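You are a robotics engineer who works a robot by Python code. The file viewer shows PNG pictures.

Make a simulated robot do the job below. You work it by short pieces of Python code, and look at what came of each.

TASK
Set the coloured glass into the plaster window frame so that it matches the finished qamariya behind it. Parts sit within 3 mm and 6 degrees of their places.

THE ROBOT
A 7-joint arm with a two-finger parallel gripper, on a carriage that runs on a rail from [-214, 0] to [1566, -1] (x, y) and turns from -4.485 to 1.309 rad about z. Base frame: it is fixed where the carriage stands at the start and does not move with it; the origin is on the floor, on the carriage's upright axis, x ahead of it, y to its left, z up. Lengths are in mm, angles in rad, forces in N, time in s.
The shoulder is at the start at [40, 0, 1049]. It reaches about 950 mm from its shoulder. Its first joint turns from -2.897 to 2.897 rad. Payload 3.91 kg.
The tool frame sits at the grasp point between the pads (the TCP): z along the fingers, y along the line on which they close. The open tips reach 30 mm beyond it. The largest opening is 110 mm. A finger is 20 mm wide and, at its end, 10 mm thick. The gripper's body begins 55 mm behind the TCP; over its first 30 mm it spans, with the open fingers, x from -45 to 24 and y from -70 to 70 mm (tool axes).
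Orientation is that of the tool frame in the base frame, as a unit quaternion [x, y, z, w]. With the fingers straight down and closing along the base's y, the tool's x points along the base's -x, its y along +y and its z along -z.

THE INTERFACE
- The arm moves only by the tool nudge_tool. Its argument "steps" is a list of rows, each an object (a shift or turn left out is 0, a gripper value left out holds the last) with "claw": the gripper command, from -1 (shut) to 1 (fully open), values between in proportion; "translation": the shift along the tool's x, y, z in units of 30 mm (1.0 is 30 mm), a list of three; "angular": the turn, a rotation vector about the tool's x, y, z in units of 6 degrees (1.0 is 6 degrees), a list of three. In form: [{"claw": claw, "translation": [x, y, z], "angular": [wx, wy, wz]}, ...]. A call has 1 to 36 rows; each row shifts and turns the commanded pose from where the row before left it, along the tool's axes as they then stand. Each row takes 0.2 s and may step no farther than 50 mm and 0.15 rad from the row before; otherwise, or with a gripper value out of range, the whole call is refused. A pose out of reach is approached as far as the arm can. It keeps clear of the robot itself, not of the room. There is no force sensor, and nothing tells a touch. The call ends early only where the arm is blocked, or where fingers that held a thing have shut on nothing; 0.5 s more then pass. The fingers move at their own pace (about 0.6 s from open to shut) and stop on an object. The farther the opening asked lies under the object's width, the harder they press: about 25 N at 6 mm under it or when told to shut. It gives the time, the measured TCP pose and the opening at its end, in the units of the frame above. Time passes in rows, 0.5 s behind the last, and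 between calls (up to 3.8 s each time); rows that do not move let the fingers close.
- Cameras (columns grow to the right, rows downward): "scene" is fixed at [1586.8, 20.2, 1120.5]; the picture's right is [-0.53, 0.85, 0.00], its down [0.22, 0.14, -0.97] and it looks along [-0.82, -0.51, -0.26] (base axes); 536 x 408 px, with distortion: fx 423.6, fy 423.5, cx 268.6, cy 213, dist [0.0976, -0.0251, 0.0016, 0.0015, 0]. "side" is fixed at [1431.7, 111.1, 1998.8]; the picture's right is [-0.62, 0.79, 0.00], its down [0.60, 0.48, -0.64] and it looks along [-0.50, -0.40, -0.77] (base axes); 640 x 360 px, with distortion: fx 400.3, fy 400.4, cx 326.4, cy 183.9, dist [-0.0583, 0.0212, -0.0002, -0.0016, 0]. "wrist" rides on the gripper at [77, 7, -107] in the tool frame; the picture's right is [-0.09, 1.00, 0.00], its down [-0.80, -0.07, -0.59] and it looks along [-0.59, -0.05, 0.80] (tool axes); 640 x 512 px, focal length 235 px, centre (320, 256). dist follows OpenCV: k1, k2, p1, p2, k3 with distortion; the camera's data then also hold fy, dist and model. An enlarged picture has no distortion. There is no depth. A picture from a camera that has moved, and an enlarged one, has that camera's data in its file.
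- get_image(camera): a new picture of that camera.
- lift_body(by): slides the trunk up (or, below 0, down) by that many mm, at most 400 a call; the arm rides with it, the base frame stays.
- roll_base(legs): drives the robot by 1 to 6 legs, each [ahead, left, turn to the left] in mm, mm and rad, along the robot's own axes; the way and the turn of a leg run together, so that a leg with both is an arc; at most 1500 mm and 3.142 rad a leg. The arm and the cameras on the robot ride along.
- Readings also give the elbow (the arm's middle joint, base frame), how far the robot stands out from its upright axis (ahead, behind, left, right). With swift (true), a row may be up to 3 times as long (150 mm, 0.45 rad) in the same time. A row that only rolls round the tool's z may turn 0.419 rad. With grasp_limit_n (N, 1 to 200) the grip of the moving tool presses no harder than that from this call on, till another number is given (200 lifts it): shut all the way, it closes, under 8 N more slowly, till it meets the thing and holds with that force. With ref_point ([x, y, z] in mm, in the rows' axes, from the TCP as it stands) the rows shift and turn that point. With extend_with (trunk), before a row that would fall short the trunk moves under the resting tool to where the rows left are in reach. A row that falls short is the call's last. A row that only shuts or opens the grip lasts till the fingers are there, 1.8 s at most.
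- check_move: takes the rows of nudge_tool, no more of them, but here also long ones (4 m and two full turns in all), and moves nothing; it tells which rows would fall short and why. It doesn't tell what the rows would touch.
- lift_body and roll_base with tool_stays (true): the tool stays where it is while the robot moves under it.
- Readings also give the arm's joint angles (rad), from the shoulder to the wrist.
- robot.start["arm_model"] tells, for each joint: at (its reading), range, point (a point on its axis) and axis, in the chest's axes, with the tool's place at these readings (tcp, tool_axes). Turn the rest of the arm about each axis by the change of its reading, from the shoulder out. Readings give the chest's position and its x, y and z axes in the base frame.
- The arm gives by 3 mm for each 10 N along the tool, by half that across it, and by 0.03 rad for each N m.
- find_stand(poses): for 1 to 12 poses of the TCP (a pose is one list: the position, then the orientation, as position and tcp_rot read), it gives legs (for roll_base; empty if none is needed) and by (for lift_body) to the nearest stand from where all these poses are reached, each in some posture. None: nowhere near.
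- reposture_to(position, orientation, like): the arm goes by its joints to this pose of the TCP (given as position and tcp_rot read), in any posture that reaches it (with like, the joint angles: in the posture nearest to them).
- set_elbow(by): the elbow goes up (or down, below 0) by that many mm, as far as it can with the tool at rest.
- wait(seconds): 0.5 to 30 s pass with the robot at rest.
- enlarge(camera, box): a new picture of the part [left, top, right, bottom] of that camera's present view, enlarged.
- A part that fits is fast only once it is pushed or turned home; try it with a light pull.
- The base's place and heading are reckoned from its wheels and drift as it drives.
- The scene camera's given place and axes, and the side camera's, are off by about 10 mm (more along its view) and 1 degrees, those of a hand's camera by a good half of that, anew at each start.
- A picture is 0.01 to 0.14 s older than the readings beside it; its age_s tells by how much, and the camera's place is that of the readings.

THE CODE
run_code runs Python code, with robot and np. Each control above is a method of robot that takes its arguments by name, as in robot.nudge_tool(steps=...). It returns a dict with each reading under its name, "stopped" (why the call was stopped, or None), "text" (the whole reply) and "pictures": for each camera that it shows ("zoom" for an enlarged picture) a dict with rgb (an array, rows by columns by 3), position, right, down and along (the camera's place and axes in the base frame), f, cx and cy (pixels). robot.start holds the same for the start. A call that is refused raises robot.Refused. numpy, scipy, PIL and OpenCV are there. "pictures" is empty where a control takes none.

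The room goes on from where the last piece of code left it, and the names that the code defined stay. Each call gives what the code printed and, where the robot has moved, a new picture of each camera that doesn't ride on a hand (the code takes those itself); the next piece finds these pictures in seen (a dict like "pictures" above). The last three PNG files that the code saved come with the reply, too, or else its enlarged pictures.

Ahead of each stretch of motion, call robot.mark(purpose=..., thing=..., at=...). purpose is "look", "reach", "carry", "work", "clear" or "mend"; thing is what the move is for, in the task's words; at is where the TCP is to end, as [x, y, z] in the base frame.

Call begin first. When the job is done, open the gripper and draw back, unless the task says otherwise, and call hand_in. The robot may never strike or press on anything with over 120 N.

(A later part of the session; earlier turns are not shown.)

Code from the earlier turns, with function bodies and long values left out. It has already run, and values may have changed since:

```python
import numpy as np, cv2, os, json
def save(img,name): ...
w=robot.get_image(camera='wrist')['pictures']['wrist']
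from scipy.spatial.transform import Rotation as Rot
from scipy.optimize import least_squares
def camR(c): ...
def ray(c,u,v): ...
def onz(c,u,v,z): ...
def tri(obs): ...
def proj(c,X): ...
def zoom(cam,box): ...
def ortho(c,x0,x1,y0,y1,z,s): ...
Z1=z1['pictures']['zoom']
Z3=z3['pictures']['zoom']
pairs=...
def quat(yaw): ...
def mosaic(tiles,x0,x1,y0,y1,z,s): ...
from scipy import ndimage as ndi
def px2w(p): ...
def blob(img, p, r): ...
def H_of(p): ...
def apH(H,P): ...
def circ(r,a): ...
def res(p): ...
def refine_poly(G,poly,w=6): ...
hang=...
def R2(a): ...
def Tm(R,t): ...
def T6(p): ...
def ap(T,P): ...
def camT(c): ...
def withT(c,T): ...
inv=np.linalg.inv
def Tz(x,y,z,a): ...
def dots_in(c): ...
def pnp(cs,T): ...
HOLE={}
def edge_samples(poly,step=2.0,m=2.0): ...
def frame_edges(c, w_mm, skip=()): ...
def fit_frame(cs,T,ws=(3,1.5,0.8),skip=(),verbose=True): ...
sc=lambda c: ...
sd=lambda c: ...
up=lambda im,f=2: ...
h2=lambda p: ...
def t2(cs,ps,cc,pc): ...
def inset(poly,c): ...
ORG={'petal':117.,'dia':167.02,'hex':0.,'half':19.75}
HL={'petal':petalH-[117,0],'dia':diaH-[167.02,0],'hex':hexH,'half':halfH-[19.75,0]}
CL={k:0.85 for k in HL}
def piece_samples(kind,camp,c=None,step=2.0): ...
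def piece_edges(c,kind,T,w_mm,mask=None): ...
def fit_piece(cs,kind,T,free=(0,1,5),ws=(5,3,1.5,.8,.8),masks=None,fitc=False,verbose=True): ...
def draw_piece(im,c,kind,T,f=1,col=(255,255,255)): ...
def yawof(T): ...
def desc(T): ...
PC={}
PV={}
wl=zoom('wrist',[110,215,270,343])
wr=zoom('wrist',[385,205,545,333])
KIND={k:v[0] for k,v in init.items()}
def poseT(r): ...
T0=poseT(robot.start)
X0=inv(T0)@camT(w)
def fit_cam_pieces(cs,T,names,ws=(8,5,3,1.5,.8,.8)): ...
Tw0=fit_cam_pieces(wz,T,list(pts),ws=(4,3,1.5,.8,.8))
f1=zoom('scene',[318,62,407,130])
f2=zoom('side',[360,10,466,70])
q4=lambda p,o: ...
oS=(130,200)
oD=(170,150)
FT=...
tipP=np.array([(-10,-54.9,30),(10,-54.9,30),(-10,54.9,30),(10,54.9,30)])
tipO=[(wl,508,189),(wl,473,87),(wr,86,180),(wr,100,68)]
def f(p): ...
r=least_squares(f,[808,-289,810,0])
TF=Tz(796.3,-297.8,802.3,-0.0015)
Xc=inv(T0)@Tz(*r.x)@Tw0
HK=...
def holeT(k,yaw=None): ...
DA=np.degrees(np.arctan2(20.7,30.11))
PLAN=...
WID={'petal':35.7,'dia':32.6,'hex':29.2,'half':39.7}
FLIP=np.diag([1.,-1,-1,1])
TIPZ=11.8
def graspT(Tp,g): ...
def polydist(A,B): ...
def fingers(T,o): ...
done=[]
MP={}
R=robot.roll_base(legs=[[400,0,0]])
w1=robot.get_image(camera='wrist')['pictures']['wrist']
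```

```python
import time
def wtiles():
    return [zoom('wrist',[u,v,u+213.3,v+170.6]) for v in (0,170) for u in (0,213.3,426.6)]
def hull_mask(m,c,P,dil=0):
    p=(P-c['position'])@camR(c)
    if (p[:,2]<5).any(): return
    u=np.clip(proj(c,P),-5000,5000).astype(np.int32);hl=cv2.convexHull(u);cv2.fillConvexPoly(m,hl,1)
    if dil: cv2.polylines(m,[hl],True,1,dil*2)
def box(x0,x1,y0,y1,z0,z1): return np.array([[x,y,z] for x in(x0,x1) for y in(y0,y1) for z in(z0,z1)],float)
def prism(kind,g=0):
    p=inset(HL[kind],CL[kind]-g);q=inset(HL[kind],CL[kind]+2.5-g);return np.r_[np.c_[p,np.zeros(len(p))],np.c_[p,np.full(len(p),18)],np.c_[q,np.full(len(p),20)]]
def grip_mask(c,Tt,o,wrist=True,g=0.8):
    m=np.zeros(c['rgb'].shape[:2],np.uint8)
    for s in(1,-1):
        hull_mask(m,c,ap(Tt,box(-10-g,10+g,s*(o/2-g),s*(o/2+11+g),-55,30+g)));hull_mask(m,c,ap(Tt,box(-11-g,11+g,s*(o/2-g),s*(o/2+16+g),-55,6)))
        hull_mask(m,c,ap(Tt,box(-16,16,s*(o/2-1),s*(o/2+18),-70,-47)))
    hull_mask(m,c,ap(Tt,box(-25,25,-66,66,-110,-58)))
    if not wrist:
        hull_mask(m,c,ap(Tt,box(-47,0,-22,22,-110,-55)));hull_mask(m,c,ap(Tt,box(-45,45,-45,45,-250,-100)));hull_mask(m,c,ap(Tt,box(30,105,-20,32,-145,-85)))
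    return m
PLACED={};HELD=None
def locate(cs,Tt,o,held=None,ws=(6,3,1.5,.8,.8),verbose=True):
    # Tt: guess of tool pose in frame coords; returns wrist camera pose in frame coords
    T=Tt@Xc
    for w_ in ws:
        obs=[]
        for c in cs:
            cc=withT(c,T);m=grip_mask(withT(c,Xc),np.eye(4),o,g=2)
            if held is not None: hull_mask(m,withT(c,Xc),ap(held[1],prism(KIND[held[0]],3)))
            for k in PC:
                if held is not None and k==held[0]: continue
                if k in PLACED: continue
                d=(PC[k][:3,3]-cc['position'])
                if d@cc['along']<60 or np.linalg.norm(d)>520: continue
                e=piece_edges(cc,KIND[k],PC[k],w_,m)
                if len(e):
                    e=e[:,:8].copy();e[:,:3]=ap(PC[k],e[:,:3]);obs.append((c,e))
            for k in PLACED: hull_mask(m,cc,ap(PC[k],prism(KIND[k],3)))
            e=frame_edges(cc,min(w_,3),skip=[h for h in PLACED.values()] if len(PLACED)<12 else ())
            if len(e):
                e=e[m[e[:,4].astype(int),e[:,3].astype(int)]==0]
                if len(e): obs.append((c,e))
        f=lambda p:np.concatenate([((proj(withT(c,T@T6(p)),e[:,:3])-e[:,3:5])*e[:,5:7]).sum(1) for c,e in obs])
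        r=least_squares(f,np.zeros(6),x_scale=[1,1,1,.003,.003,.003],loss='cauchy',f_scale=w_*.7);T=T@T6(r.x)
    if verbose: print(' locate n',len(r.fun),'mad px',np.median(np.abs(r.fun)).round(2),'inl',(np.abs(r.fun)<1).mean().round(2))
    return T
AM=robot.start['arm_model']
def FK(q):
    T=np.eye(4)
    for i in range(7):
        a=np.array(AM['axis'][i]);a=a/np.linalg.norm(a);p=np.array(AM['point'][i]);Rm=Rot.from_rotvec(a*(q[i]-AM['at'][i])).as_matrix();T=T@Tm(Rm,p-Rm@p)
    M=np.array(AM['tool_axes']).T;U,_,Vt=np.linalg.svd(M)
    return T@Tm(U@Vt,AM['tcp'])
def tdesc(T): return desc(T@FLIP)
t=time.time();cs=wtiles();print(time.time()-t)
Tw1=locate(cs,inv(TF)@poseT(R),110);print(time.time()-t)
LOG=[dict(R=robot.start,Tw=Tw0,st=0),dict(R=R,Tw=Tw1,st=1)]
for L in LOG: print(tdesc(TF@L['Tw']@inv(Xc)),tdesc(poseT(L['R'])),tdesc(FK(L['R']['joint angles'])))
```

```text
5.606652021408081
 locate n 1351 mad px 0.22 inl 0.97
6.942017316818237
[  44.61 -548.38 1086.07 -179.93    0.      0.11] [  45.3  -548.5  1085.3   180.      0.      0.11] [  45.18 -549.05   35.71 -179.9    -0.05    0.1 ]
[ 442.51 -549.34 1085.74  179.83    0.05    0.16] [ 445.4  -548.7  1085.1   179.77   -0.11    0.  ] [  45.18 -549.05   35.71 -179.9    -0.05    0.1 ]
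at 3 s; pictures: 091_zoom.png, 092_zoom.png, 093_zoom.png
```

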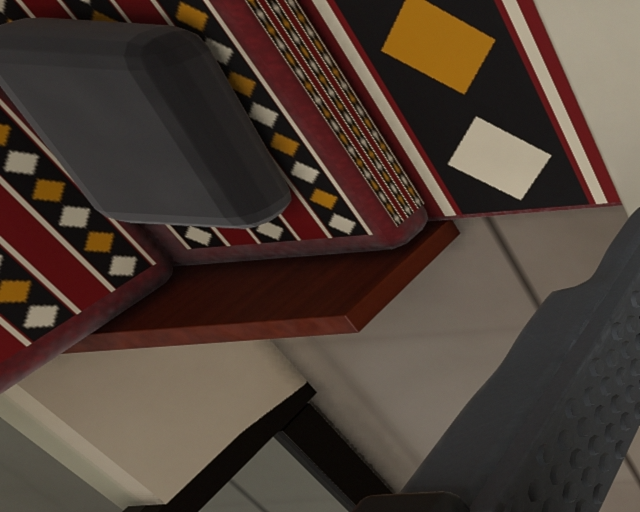

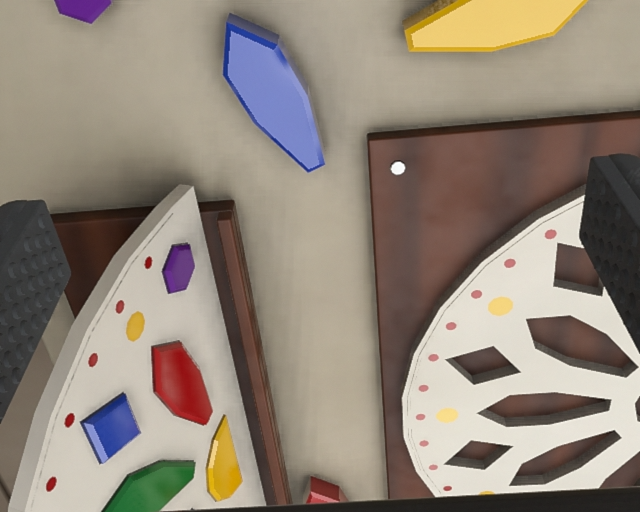

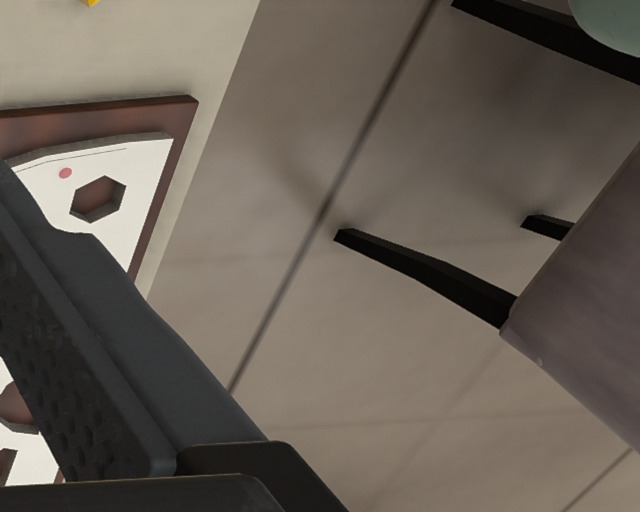

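```python
SC=1.003
def claw(o): return float(np.clip(o/55-1,-1,1))
def rounded(pts,rad):
    pts=[np.array(p,float) for p in pts];out=[pts[0]]
    for i in range(1,len(pts)-1):
        a,b,c=pts[i-1],pts[i],pts[i+1];r1,r2=rad[i-1]
        l1=np.linalg.norm((a-b)[:3]);l2=np.linalg.norm((c-b)[:3])
        p=b+(a-b)*min(r1/max(l1,1e-6),1 if i==1 else .5);q=b+(c-b)*min(r2/max(l2,1e-6),1 if i==len(pts)-2 else .5)
        out+= [(1-t)**2*p+2*t*(1-t)*b+t*t*q for t in np.linspace(0,1,30)]
    out.append(pts[-1]);return np.array(out)
def timed(P,vmax=44,acc=11,wmax=.135):
    d=np.diff(P,axis=0);ds=np.maximum(np.linalg.norm(d[:,:3],axis=1),np.abs(d[:,3])*vmax/wmax)+1e-9;s=np.r_[0,np.cumsum(ds)]
    ss=np.linspace(0,s[-1],800);Q=np.array([np.interp(ss,s,P[:,i]) for i in range(4)]).T;h=ss[1]
    k=np.linalg.norm(ndi.gaussian_filter1d(np.gradient(np.gradient(Q[:,:3],axis=0),axis=0),6,axis=0,mode='nearest'),axis=1)/h/h
    v=np.minimum(vmax,np.sqrt(acc*1.3/np.maximum(k,1e-9)));v[0]=v[-1]=0
    for i in range(1,len(v)): v[i]=min(v[i],np.sqrt(v[i-1]**2+2*acc*h))
    for i in range(len(v)-2,-1,-1): v[i]=min(v[i],np.sqrt(v[i+1]**2+2*acc*.8*h))
    t=np.r_[0,np.cumsum(2*h/(v[1:]+v[:-1]))];n=max(1,int(np.ceil(t[-1])));tt=np.linspace(0,t[-1],n+1)
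    return np.array([np.interp(tt,t,Q[:,i]) for i in range(4)]).T
def heading(T):
    h=np.arctan2(T[1,0],T[0,0]); return (h+np.pi/2)%(2*np.pi)-np.pi/2
def path(Ta,Tb,vias=(),rad=(),**kw):
    # vias: (x,y,z,fraction of turn)
    ha,hb=heading(Ta),heading(Tb)
    pts=[[*Ta[:3,3],ha]]+[[*v[:3],ha+(hb-ha)*v[3]] for v in vias]+[[*Tb[:3,3],hb]]
    Q=timed(rounded(pts,rad),**kw)
    ea=Rot.from_matrix((inv(Tz(0,0,0,ha)@FLIP)@Ta)[:3,:3]).as_rotvec();eb=Rot.from_matrix((inv(Tz(0,0,0,hb)@FLIP)@Tb)[:3,:3]).as_rotvec()
    return [Tz(*q)@FLIP@T6(np.r_[0,0,0,ea+(eb-ea)*u]) for q,u in zip(Q,np.linspace(0,1,len(Q)))]
def rows_of(Ts):
    out=[]
    for a,b in zip(Ts[:-1],Ts[1:]):
        D=inv(a)@b;out.append({'translation':(D[:3,3]*SC/30).tolist(),'angular':(Rot.from_matrix(D[:3,:3]).as_rotvec(degrees=True)/6).tolist()})
    return out
CMD=poseT(R);ST=1
def go(rows,**kw):
    global R,CMD,Tt
    old=poseT(R)
    R=robot.nudge_tool(steps=rows,**kw)
    for r_ in rows: CMD=CMD@T6(np.r_[np.array(r_.get('translation',[0,0,0]))*30,np.radians(np.array(r_.get('angular',[0,0,0]))*6)])
    D=inv(old)@poseT(R);D[:3,3]/=SC;Tt=Tt@D
    print('t',R['clock'],'rows',len(rows),'stopped',R['stopped'],'grip',R['gripper_width'],'q',R['joint angles'],'chest z',R['chest position'][2]);print(' read',tdesc(poseT(R)),'cmd',tdesc(CMD))
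def look(held=None,show=True):
    global Tt,CS,Tw
    CS=wtiles();Tw=locate(CS,Tt,R['gripper_width'],held);Tt=Tw@inv(Xc);LOG.append(dict(R=R,Tw=Tw,st=ST,CMD=CMD.copy()));print(' tool in frame',tdesc(Tt))
    if show: save(cv2.resize(np.vstack([np.hstack([c['rgb'] for c in CS[:3]]),np.hstack([c['rgb'] for c in CS[3:]])]),None,fx=.5,fy=.5,interpolation=cv2.INTER_AREA),'w.png')
def lifted(T,dz): T=T.copy();T[2,3]+=dz;return T
Tt=Tw1@inv(Xc)
p,h,g,y=PLAN[0];Tg=graspT(PC[p],g);Th=lifted(Tg,22)
Ts=path(Tt,Th,vias=[(*Th[:2,3],Th[2,3]+60,1)],rad=[(100,55)]);rows=rows_of(Ts);rows[1]['claw']=claw(52)
print(robot.check_move(steps=rows)['text'])
robot.mark(purpose='reach',thing='orange glass diamond',at=(TF@Tg)[:3,3].tolist())
go(rows);look();print(tdesc(Th))
```

```text
every row is in reach
t 5.5 rows 12 stopped None grip 52.3 q [1.545, 0.632, -0.389, 2.028, 0.431, 0.559, -1.822] chest z 1049.7
 read [ 308.8  -436.5   843.6   155.99   -0.11    0.02] cmd [ 307.19 -435.79  843.43  156.06   -0.21   -0.08]
 locate n 173 mad px 0.27 inl 0.94
 tool in frame [-489.52 -138.63   44.19  155.96   -0.47    0.2 ]
[-490.8 -140.5   41.8  156.2    0.     0. ]
at 5 s; pictures: scene, side, w.png
```

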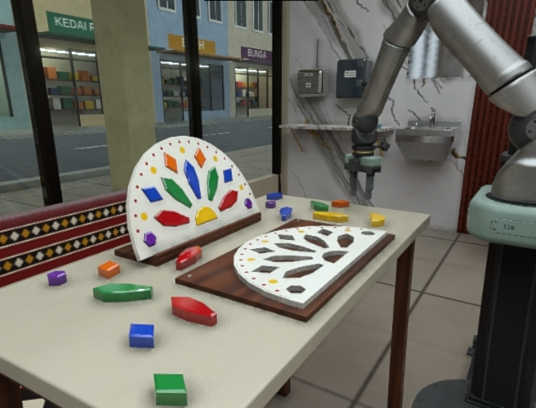

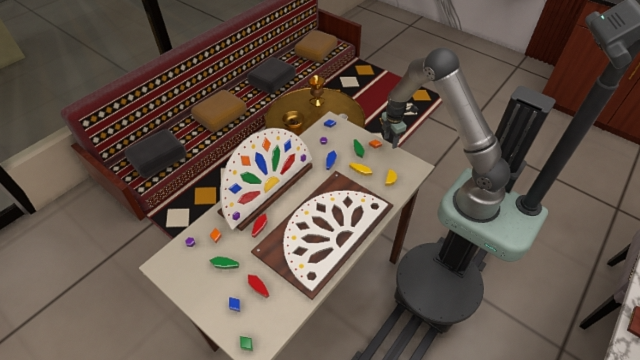

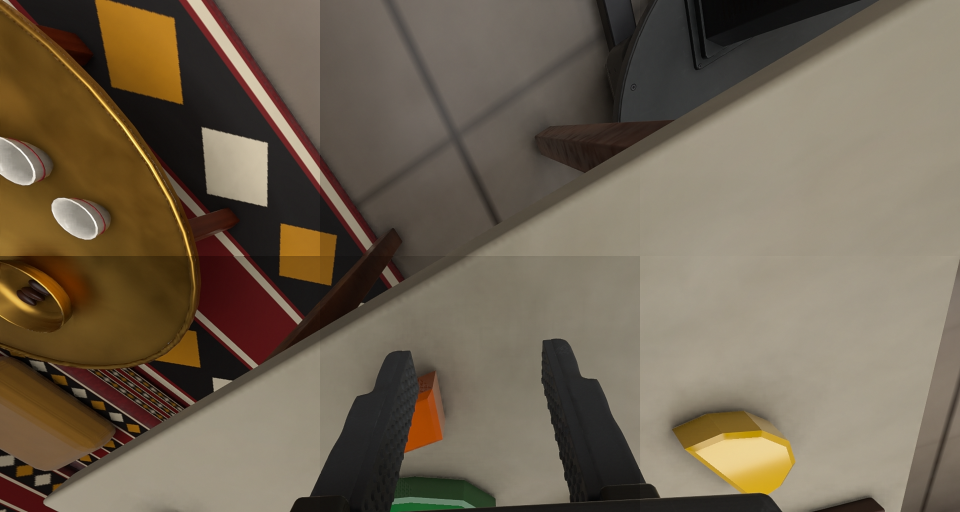

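```python
SIDE=sd(robot.start['pictures']['side']);SCENE=sc(robot.start['pictures']['scene'])
def fixed_zooms(p):
    u=proj(SIDE,p)[0];u=np.clip(u,[53,30],[587,330]);c1=zoom('side',[u[0]-53,u[1]-30,u[0]+53,u[1]+30])
    u=proj(SCENE,p)[0];u=np.clip(u,[44,34],[492,374]);c2=zoom('scene',[u[0]-44,u[1]-34,u[0]+44,u[1]+34])
    return sd(c1),sc(c2)
c1,c2=fixed_zooms(PC['orange1'][:3,3]+[0,-20,20])
o1,o2=PV['orange1']
pad=lambda im:np.pad(im,((0,408-im.shape[0]),(0,0),(0,0)))
save(np.vstack([np.hstack([pad(draw_piece(c1['rgb'].copy(),c1,'dia',PC['orange1'])),draw_piece(c2['rgb'].copy(),c2,'dia',PC['orange1'])]),np.hstack([pad(o1['rgb']),o2['rgb']])]),'a.png')
d=np.abs(seen['side']['rgb'].astype(int)-robot.start['pictures']['side']['rgb']).astype(np.uint8);save(up(d),'b.png')
```

```text
at 5 s; pictures: a.png, b.png
```

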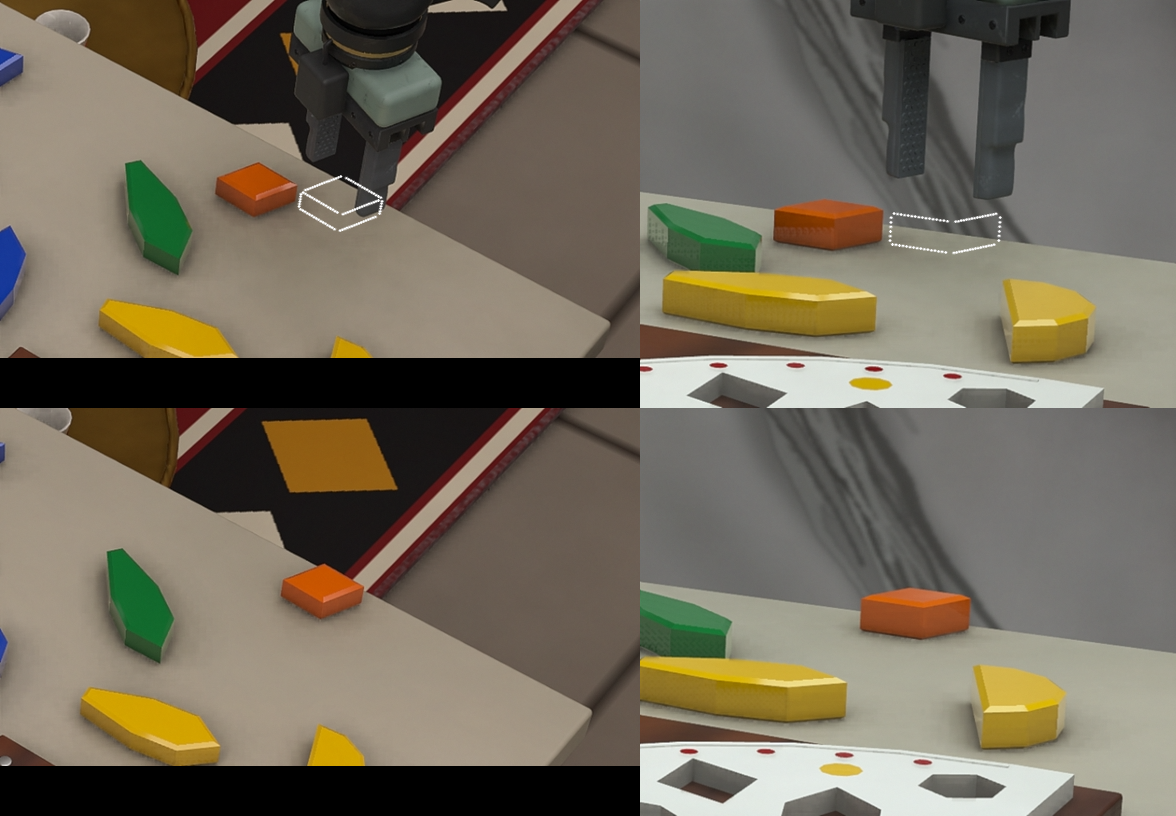

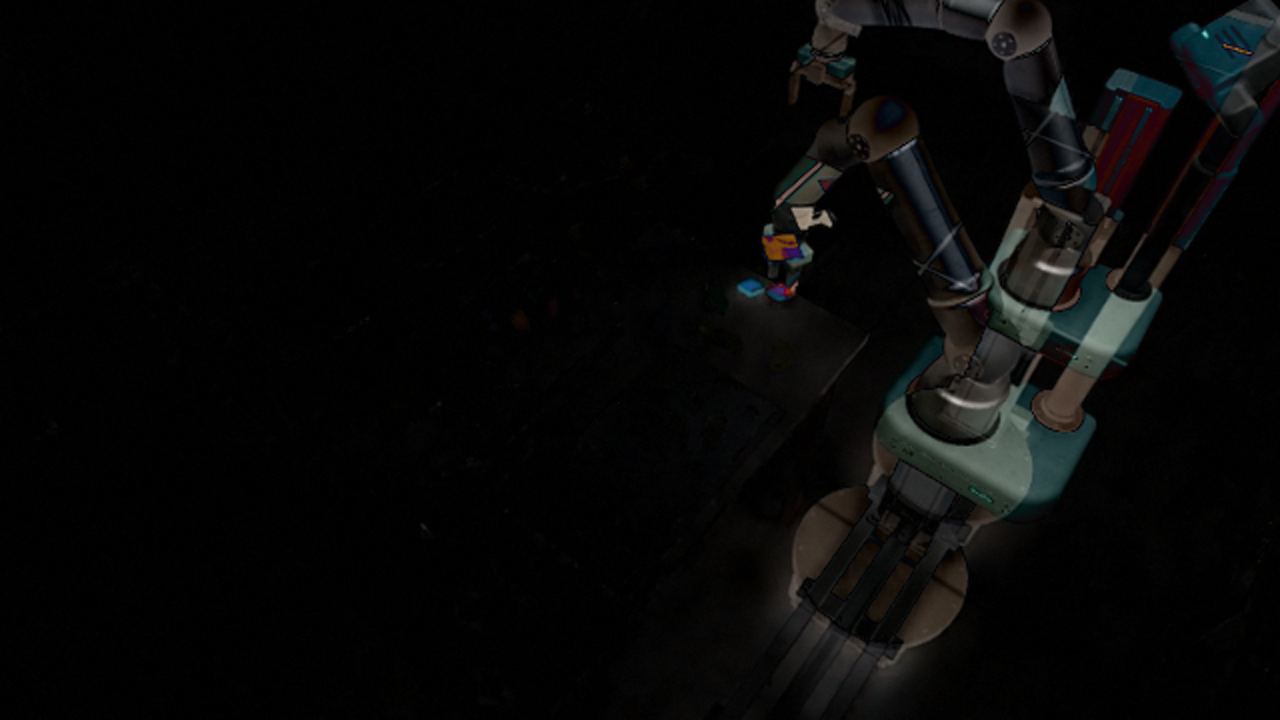

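```python
p0=onz(c1,257,181,-4);T=fit_piece([c1,c2],'dia',Tz(p0[0],p0[1],-22,np.radians(-58)));print(desc(T),desc(PC['orange1']));PC0={k:v.copy() for k,v in PC.items()};PC['orange1']=T
LOG.pop();look(show=False)
def draw_fingers(im,c,T,o,f):
    for s in (1,-1):
        P=ap(T,[[-10,s*o/2,30],[10,s*o/2,30],[10,s*(o/2+10),30],[-10,s*(o/2+10),30]])
        cv2.polylines(im,[(((proj(c,P)+.5)*f-.5)*16).astype(np.int32)],True,(255,255,0),1,cv2.LINE_AA,4)
    return im
def crop(c,im,p,f,w_=300,h_=200):
    u=((proj(c,p)[0]+.5)*f).astype(int);im=np.pad(im,((h_,h_),(w_,w_),(0,0)));return im[u[1]:u[1]+2*h_,u[0]:u[0]+2*w_]
cw=withT(CS[4],Tw)
save(np.vstack([np.hstack([crop(c,draw_fingers(up(c['rgb'],4),c,Tt,52.3,4),ap(Tt,[0,0,30]),4) for c in (c1,c2)]),crop(cw,draw_fingers(up(cw['rgb'],3),cw,Tt,52.3,3),ap(Tt,[0,0,30]),3,600,200)]),'a.png')
```

```text
piece fit n 184 mad mm 0.092 inl 0.85 
[-464.41 -195.52  -22.    -58.51    0.      0.  ] [-490.8  -140.5   -22.    -58.31    0.      0.  ]
 locate n 220 mad px 0.23 inl 0.97
 tool in frame [-489.33 -138.69   43.8   156.02   -0.34    0.17]
at 5 s; pictures: a.png
```

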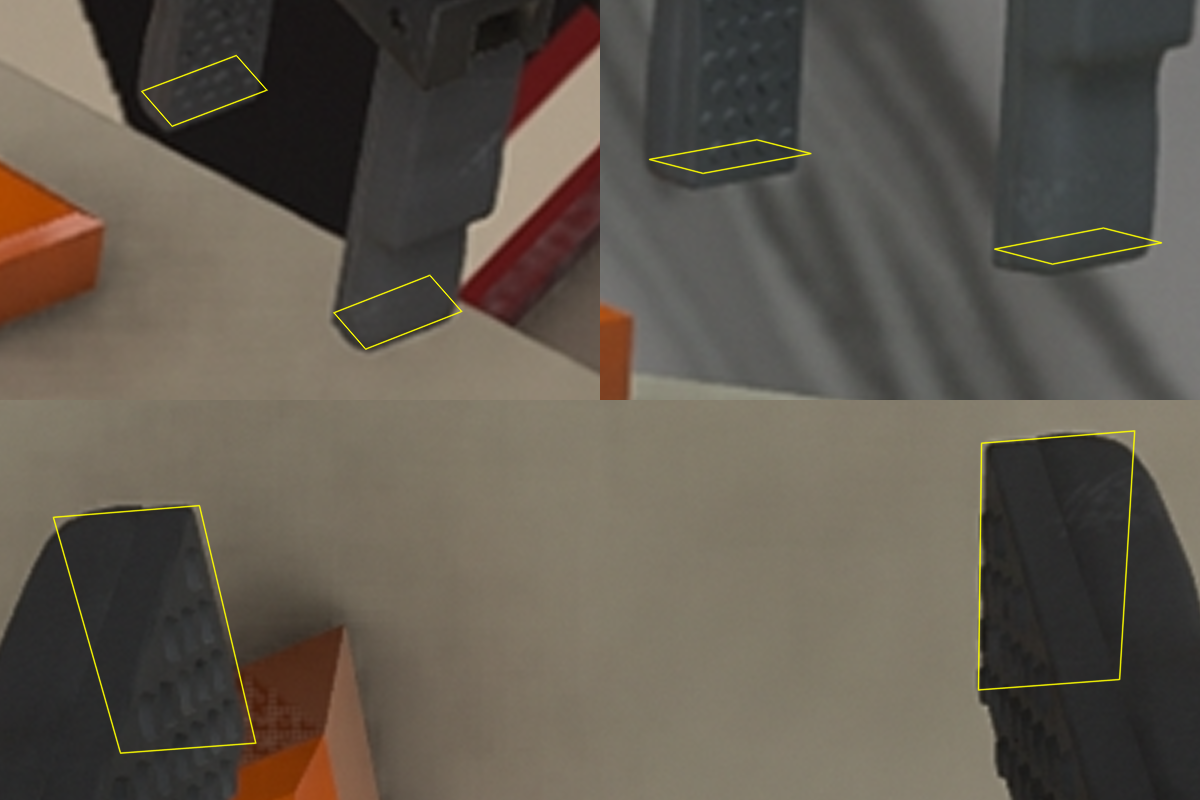

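```python
SC=1.005;Xc[:3,3]=[80.5,8.16,-95.2];Tt=Tw@inv(Xc);print(tdesc(Tt))
def level(T): return Tz(*T[:3,3],heading(T))@FLIP
def est():
    # position from camera, tilt half from the camera and half from the readings
    a=tdesc(Tt);b=tdesc(FK(R['joint angles']));e=(a[4:]+b[4:])/2
    return Tm(Rot.from_euler('ZYX',[a[3],*e],degrees=True).as_matrix(),a[:3])@FLIP
print(tdesc(FK(R['joint angles'])))
Tg=graspT(PC[p],g)
Ts=path(est(),Tg,vias=[(*Tg[:2,3],Tt[2,3],1)],rad=[(25,10)],acc=7);rows=rows_of(Ts)
print(np.array([t[:3,3]-Tg[:3,3] for t in Ts]))
robot.mark(purpose='reach',thing='orange glass diamond',at=(TF@Tg)[:3,3].tolist())
go(rows);look();print(tdesc(Tg),tdesc(FK(R['joint angles'])))
```

```text
[-488.33 -139.26   41.99  156.02   -0.34    0.17]
[ -92.67 -436.17 -205.58  156.29   -0.14    0.09]
[[-23.92  56.26  22.19]
 [-22.62  53.2   22.19]
 [-18.72  44.03  22.19]
 [-12.22  28.75  22.19]
 [ -5.52  12.97  21.56]
 [ -1.16   2.73  17.89]
 [  0.     0.    10.61]
 [  0.     0.     2.66]
 [  0.     0.     0.  ]]
t 7.5 rows 8 stopped None grip 52.3 q [1.508, 0.761, -0.363, 1.847, 0.44, 0.621, -1.731] chest z 1049.7
 read [ 331.9  -494.8   821.1   156.1     0.04   -0.36] cmd [ 331.31 -492.25  821.01  156.04    0.03   -0.21]
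 locate n 325 mad px 0.36 inl 0.92
 tool in frame [-464.79 -197.24   18.75  156.16   -0.1    -0.34]
[-464.41 -195.52   19.8   156.      0.      0.  ] [ -68.47 -493.06 -228.85  156.34    0.09   -0.43]
at 7 s; pictures: scene, side, w.png
```

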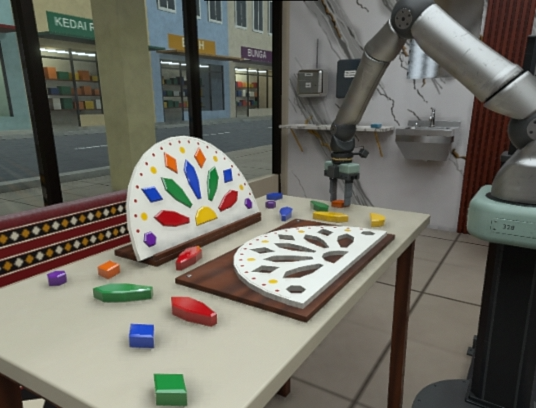

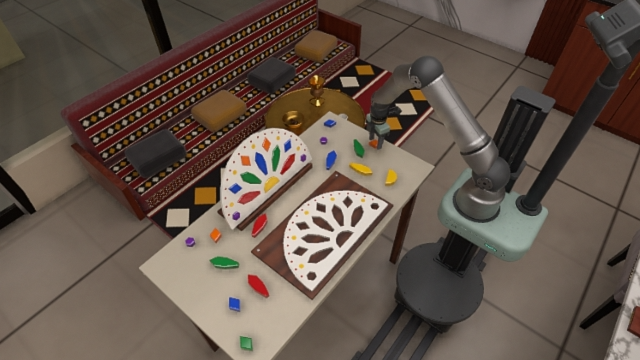

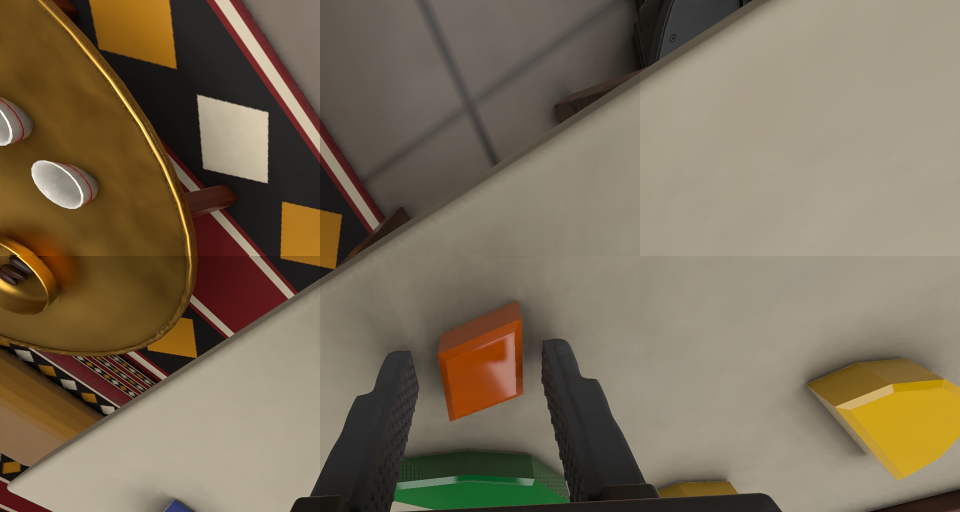

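```python
def inhand(p,Tin,free=(0,1,2,3,4,5),ws=(3,1.5,.8,.5,.5),show=True):
    global CH
    kind=KIND[p];cw=withT(w,Xc);u=proj(cw,ap(Tin,prism(kind,4)));lo=u.min(0);hi=u.max(0)
    CH=withT(zoom('wrist',[lo[0],lo[1],hi[0],hi[1]]),Xc)
    m=grip_mask(CH,np.eye(4),R['gripper_width'],g=.6)
    T=fit_piece([CH],kind,Tin,free=free,ws=ws,masks=[m])
    if show: save(draw_piece(up(CH['rgb'],2),CH,kind,T,2),'a.png')
    return T
go([{'claw':-1}],grasp_limit_n=20)
Tin=inv(Tt)@PC[p];Tin[1,3]=0
Tin=inhand(p,Tin,free=(0,1,5));print(desc(FLIP@Tin))
T_=inhand(p,Tin);print(desc(FLIP@T_))
```

```text
t 8.4 rows 1 stopped None grip 32.3 q [1.508, 0.761, -0.363, 1.847, 0.44, 0.621, -1.731] chest z 1049.7
 read [ 331.8  -494.8   821.1   156.1     0.04   -0.36] cmd [ 331.31 -492.25  821.01  156.04    0.03   -0.21]
 piece fit n 65 mad mm 0.059 inl 1.0 
[ -0.24   0.13 -40.76 145.12  -0.27  -0.22]
 piece fit n 64 mad mm 0.015 inl 1.0 
[  0.04   0.19 -40.22 145.05  -0.49  -0.23]
at 8 s; pictures: scene, side, a.png
```

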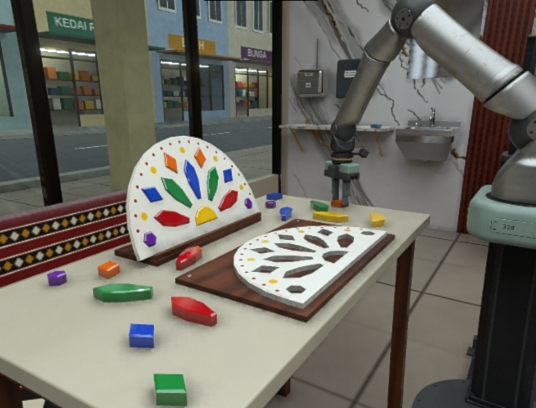

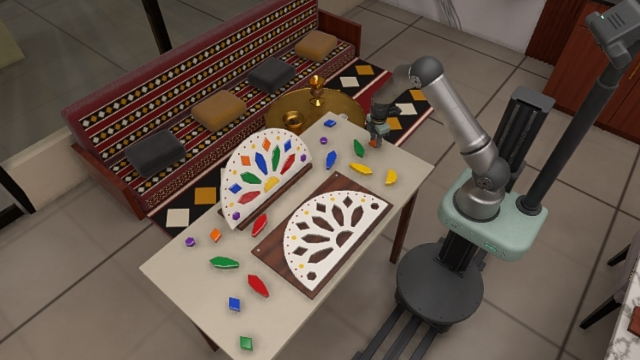

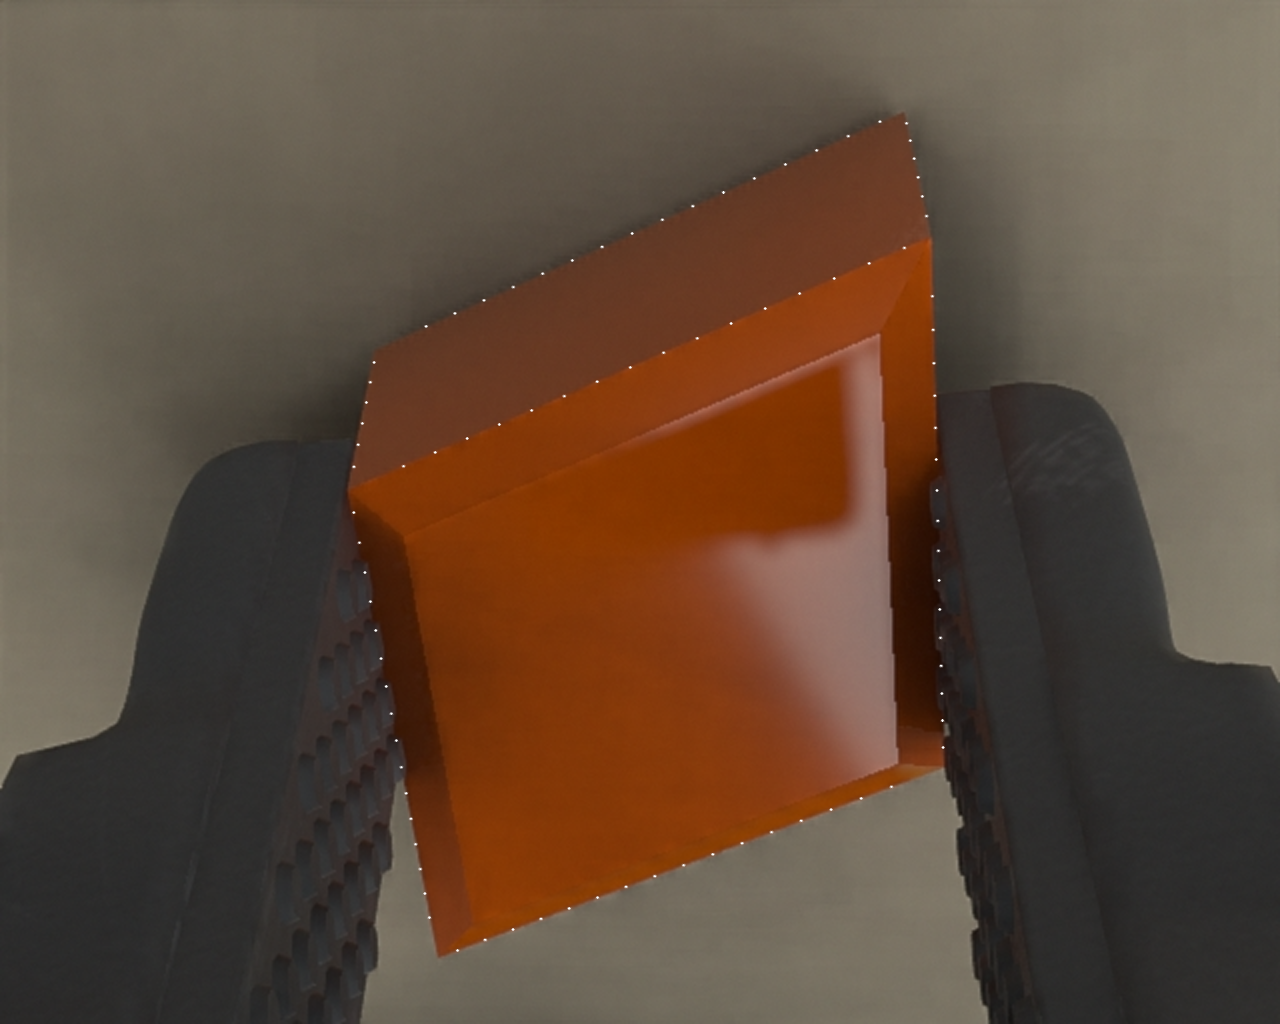

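```python
NAME={'orange':'orange glass diamond','purple':'purple glass hexagon','halfY':'yellow glass half disc','green':'green glass petal','blue':'blue glass diamond','blueP':'blue glass petal','red':'red glass petal'}
nm=lambda p:NAME[p.rstrip('12')]
def arc(Ta,Tb,zc,extra=(),**kw):
    a=Ta[:3,3];b=Tb[:3,3];d=np.linalg.norm((a-b)[:2])
    return path(Ta,Tb,vias=[(a[0],a[1],zc,0),*extra,(b[0],b[1],zc,1)],rad=[(max(zc-a[2]-22,10),min(70,d/2))]+[(80,80)]*len(extra)+[(min(70,d/2),max(zc-b[2]-14,10))],**kw)
def carry(hov=5,extra=(),zc=88):
    Tb=lifted(holeT(h,y),10+hov)@inv(Tin)
    rows=rows_of(arc(est(),Tb,zc,extra));ck=robot.check_move(steps=rows)['text'];assert ck.startswith('every row'),ck
    robot.mark(purpose='carry',thing=nm(p),at=(TF@holeT(h,y)@inv(Tin))[:3,3].tolist())
    go(rows)
def offs(T):
    H=holeT(h,y);d=desc(T);d[:3]-=H[:3,3];d[3]=(d[3]-y+180)%360-180
    P=ap(inv(H)@T,np.c_[inset(HL[KIND[p]],.75),np.full(len(HL[KIND[p]]),1.2)])
    m=min(cv2.pointPolygonTest(HL[KIND[p]].astype(np.float32),(float(q[0]),float(q[1])),True) for q in P)
    return d,round(m,2)
def measure(fixed=True):
    global Tin,Tp
    Tin=inhand(p,Tin,show=False);print(' in hand',desc(FLIP@Tin))
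    look(held=(p,Tin));Tp=Tt@Tin;print(' piece-hole (wrist)',*offs(Tp))
    if fixed:
        cs=fixed_zooms(Tp[:3,3]+[0,0,10]);ms=[grip_mask(c,Tt,R['gripper_width'],wrist=False) for c in cs]
        try:
            T=fit_piece(cs,KIND[p],Tp,free=(0,1,2,5),ws=(1.5,.8,.8),masks=ms);print(' piece-hole (fixed)',*offs(T))
        except Exception as e: print(' fixed: none')
        save(np.hstack([crop(c,draw_piece(up(c['rgb'],2),c,KIND[p],Tp,2),Tp[:3,3]+[0,0,10],2,330,230) for c in cs]),'b.png')
Tin=T_
carry(hov=7);measure();print(tdesc(FK(R['joint angles'])))
```

```text
t 12.2 rows 17 stopped None grip 32.3 q [0.56, 0.829, -0.59, 1.698, 0.621, 0.803, -0.175] chest z 1049.0
 read [ 748.6  -455.5   850.1   106.99    0.32   -0.52] cmd [ 746.68 -454.74  849.21  106.82   -0.11   -0.38]
 piece fit n 65 mad mm 0.013 inl 1.0 
 in hand [  0.16   0.14 -40.07 145.12  -0.31  -0.2 ]
 locate n 700 mad px 0.16 inl 0.91
 tool in frame [ -52.49 -159.84   48.09  107.19    0.27   -0.51]
 piece-hole (wrist) [-0.66 -0.96 18.02  0.31 -0.24  0.38] -0.22
 piece fit n 94 mad mm 0.071 inl 0.89 
 piece-hole (fixed) [-0.32 -0.96 18.22  0.58 -0.24  0.38] -0.05
[ 346.48 -453.35 -198.58  107.34    0.2    -0.61]
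at 12 s; pictures: scene, side, w.png, b.png
```

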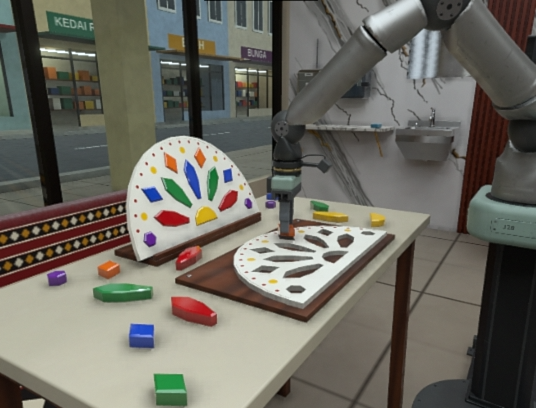

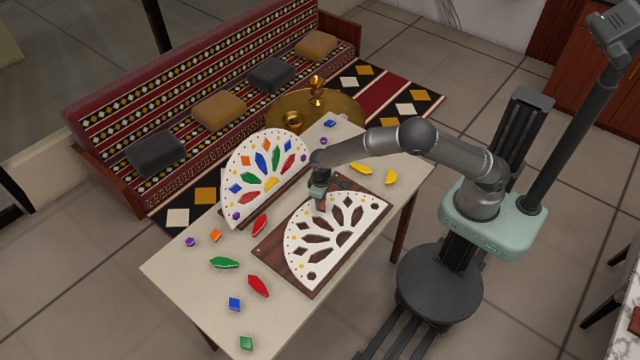

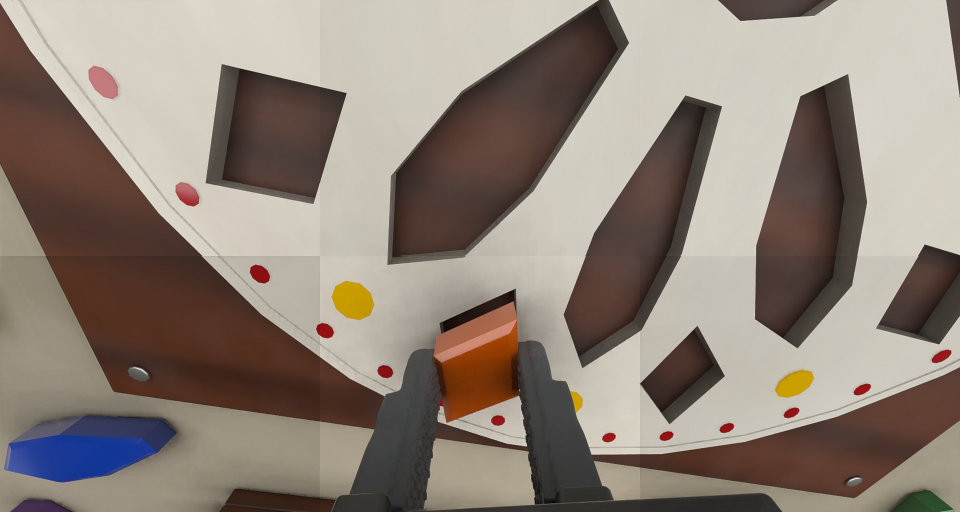

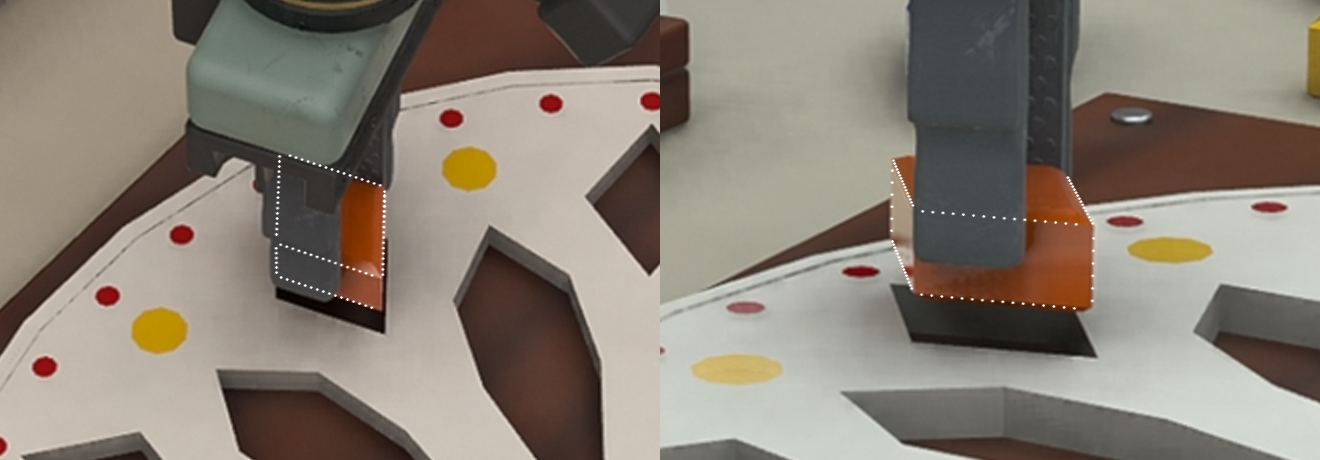

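```python
def insert(zend=0.5,bias=(0,0),tilt=1.0):
    H=holeT(h,y);H[:2,3]+=bias
    z0=Tp[2,3]+10;zs=[];z=z0
    n1=2 if z0>12.5 else 1
    zmid=min(z0,max(11.5,z0-5))
    zs=list(np.linspace(z0,zmid,n1+1)[1:]);n2=max(1,int(np.ceil((zmid-zend)/3.2)));zs+=list(np.linspace(zmid,zend,n2+1)[1:])
    e=Rot.from_matrix(Tp[:3,:3]@H[:3,:3].T).as_rotvec();d=Tp[:2,3]-H[:2,3];Ts=[Tt]
    for i,z in enumerate(zs):
        u=max(0,1-(i+1)/n1);ee=e*np.array([1-(1-u)*tilt,1-(1-u)*tilt,u])
        Ts.append(Tm(Rot.from_rotvec(ee).as_matrix()@H[:3,:3],[*(H[:2,3]+d*u),z-10])@inv(Tin))
    go(rows_of(Ts))
insert(zend=6,bias=(-.1,0));measure();print(tdesc(FK(R['joint angles'])))
```

```text
t 13.5 rows 5 stopped None grip 32.3 q [0.567, 0.855, -0.579, 1.688, 0.63, 0.796, -0.168] chest z 1049.0
 read [ 748.8  -455.1   837.7   106.51   -0.27   -0.37] cmd [ 747.4  -453.94  837.13  106.51   -0.52   -0.21]
 piece fit n 65 mad mm 0.011 inl 1.0 
 in hand [  0.45   0.1  -39.71 145.25  -0.02  -0.27]
 locate n 600 mad px 0.14 inl 0.94
 tool in frame [ -50.8  -159.26   35.72  106.7    -0.21   -0.38]
 piece-hole (wrist) [ 0.79  0.21  6.01 -0.06  0.37 -0.08] -0.09
 piece fit n 83 mad mm 0.151 inl 0.59 
 piece-hole (fixed) [-1.42 -1.53  4.51  0.29  0.37 -0.08] -1.1
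[ 347.85 -453.27 -211.04  106.83   -0.28   -0.44]
at 14 s; pictures: scene, side, w.png, b.png
```

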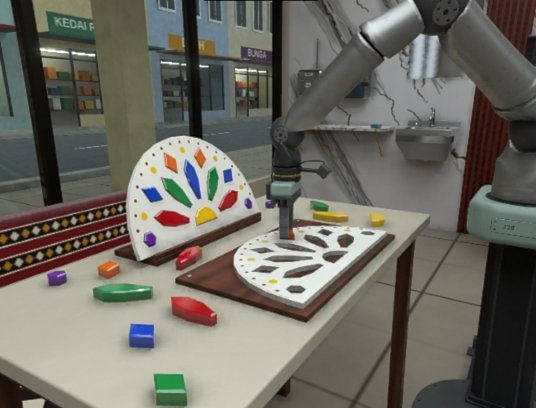

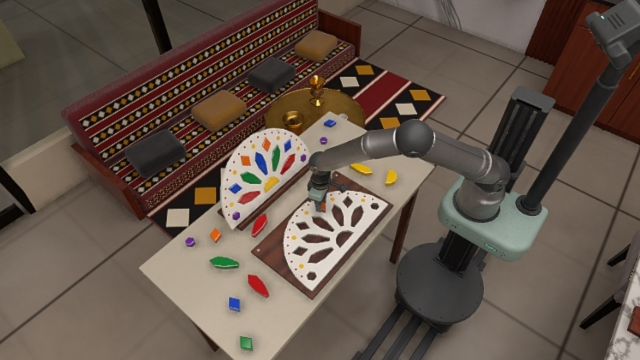

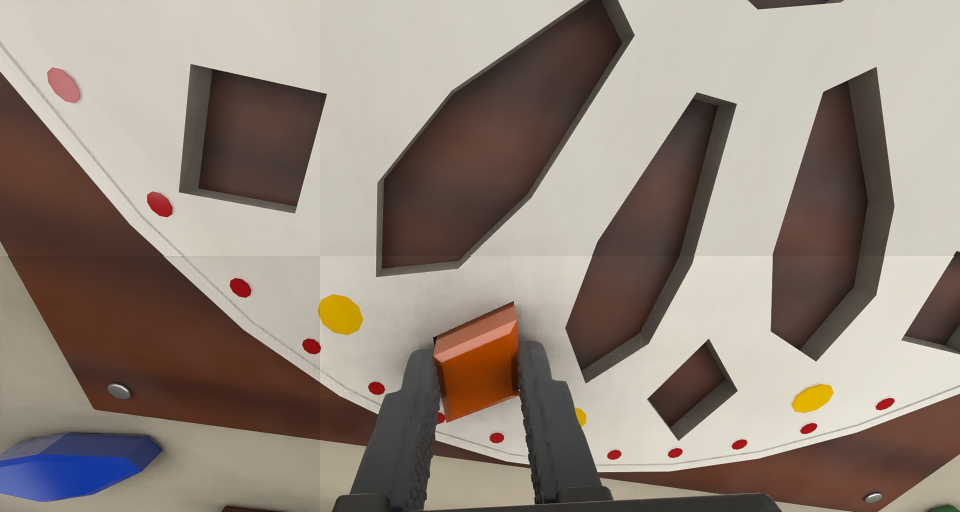

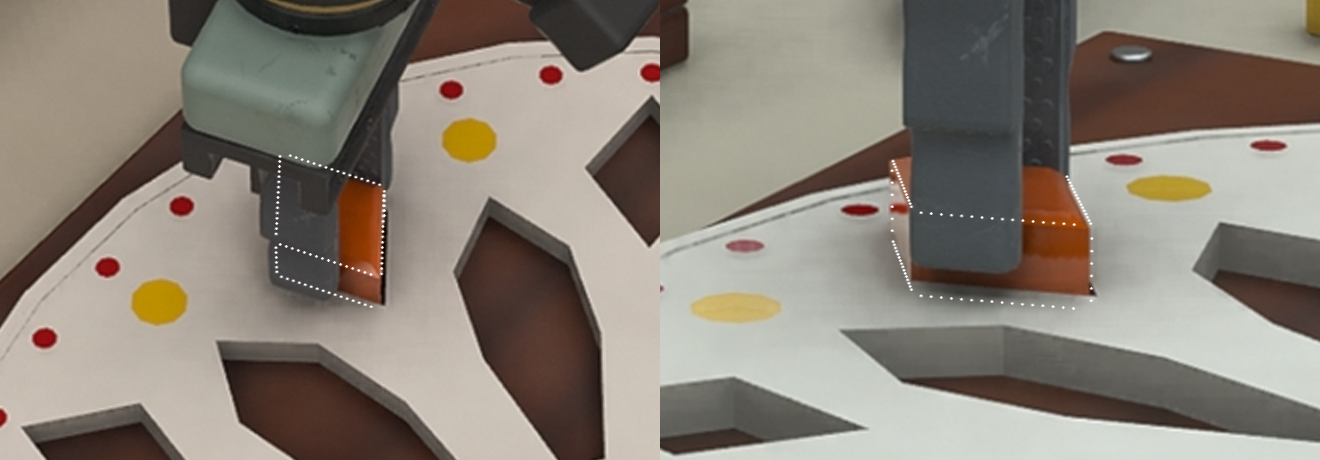

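```python
ZMIN=0
_ps=piece_samples
def piece_samples(kind,camp,c=None,step=2.0):
    P,D,N,S_=_ps(kind,camp,c,step);k=P[:,2]>=ZMIN;return P[k],D[k],N[k],S_[k]
def measure(fixed=True):
    global Tin,Tp,ZMIN
    ZMIN=0;look(held=(p,Tin));zb=(Tt@Tin)[2,3]
    ZMIN=0 if zb>1.5 else -zb+3.5
    Tin=inhand(p,Tin,show=False,free=(0,1,2,3,4,5) if ZMIN==0 else (0,1,5));print(' in hand',desc(FLIP@Tin))
    Tp=Tt@Tin;print(' piece-hole (wrist)',*offs(Tp))
    if fixed:
        cs=fixed_zooms(Tp[:3,3]+[0,0,10]);ms=[grip_mask(c,Tt,R['gripper_width'],wrist=False) for c in cs]
        try:
            T=fit_piece(cs,KIND[p],Tp,free=(0,1,2,5),ws=(1.5,.8,.8),masks=ms);print(' piece-hole (fixed)',*offs(T))
        except Exception as e: print(' fixed: none')
        save(np.hstack([crop(c,draw_piece(up(c['rgb'],2),c,KIND[p],Tp,2),Tp[:3,3]+[0,0,10],2,330,230) for c in cs]),'b.png')
    ZMIN=0
Tin=T_.copy()
measure()
cs=fixed_zooms(np.array([60,-90,0]))
for c in cs:
    T,_=fit_frame([c],camT(c),ws=(1.5,.8));print(proj(withT(c,T),[0,-100,0])-proj(c,[0,-100,0]))
```

```text
locate n 600 mad px 0.15 inl 0.94
 tool in frame [ -50.8  -159.26   35.72  106.7    -0.21   -0.38]
 piece fit n 43 mad mm 0.011 inl 1.0 
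 in hand [  0.03   0.17 -40.22 145.07  -0.49  -0.23]
 piece-hole (wrist) [ 0.86 -0.22  5.5  -0.24 -0.1  -0.04] -0.11
 piece fit n 44 mad mm 0.135 inl 0.8 
 piece-hole (fixed) [ 0.89 -0.16  5.37  0.2  -0.1  -0.05] -0.1
frame fit n 727 mad 0.074 inl 1.0
[[0.02 0.11]]
frame fit n 704 mad 0.065 inl 0.99
[[ 0.12 -0.15]]
at 14 s; pictures: w.png, b.png
```

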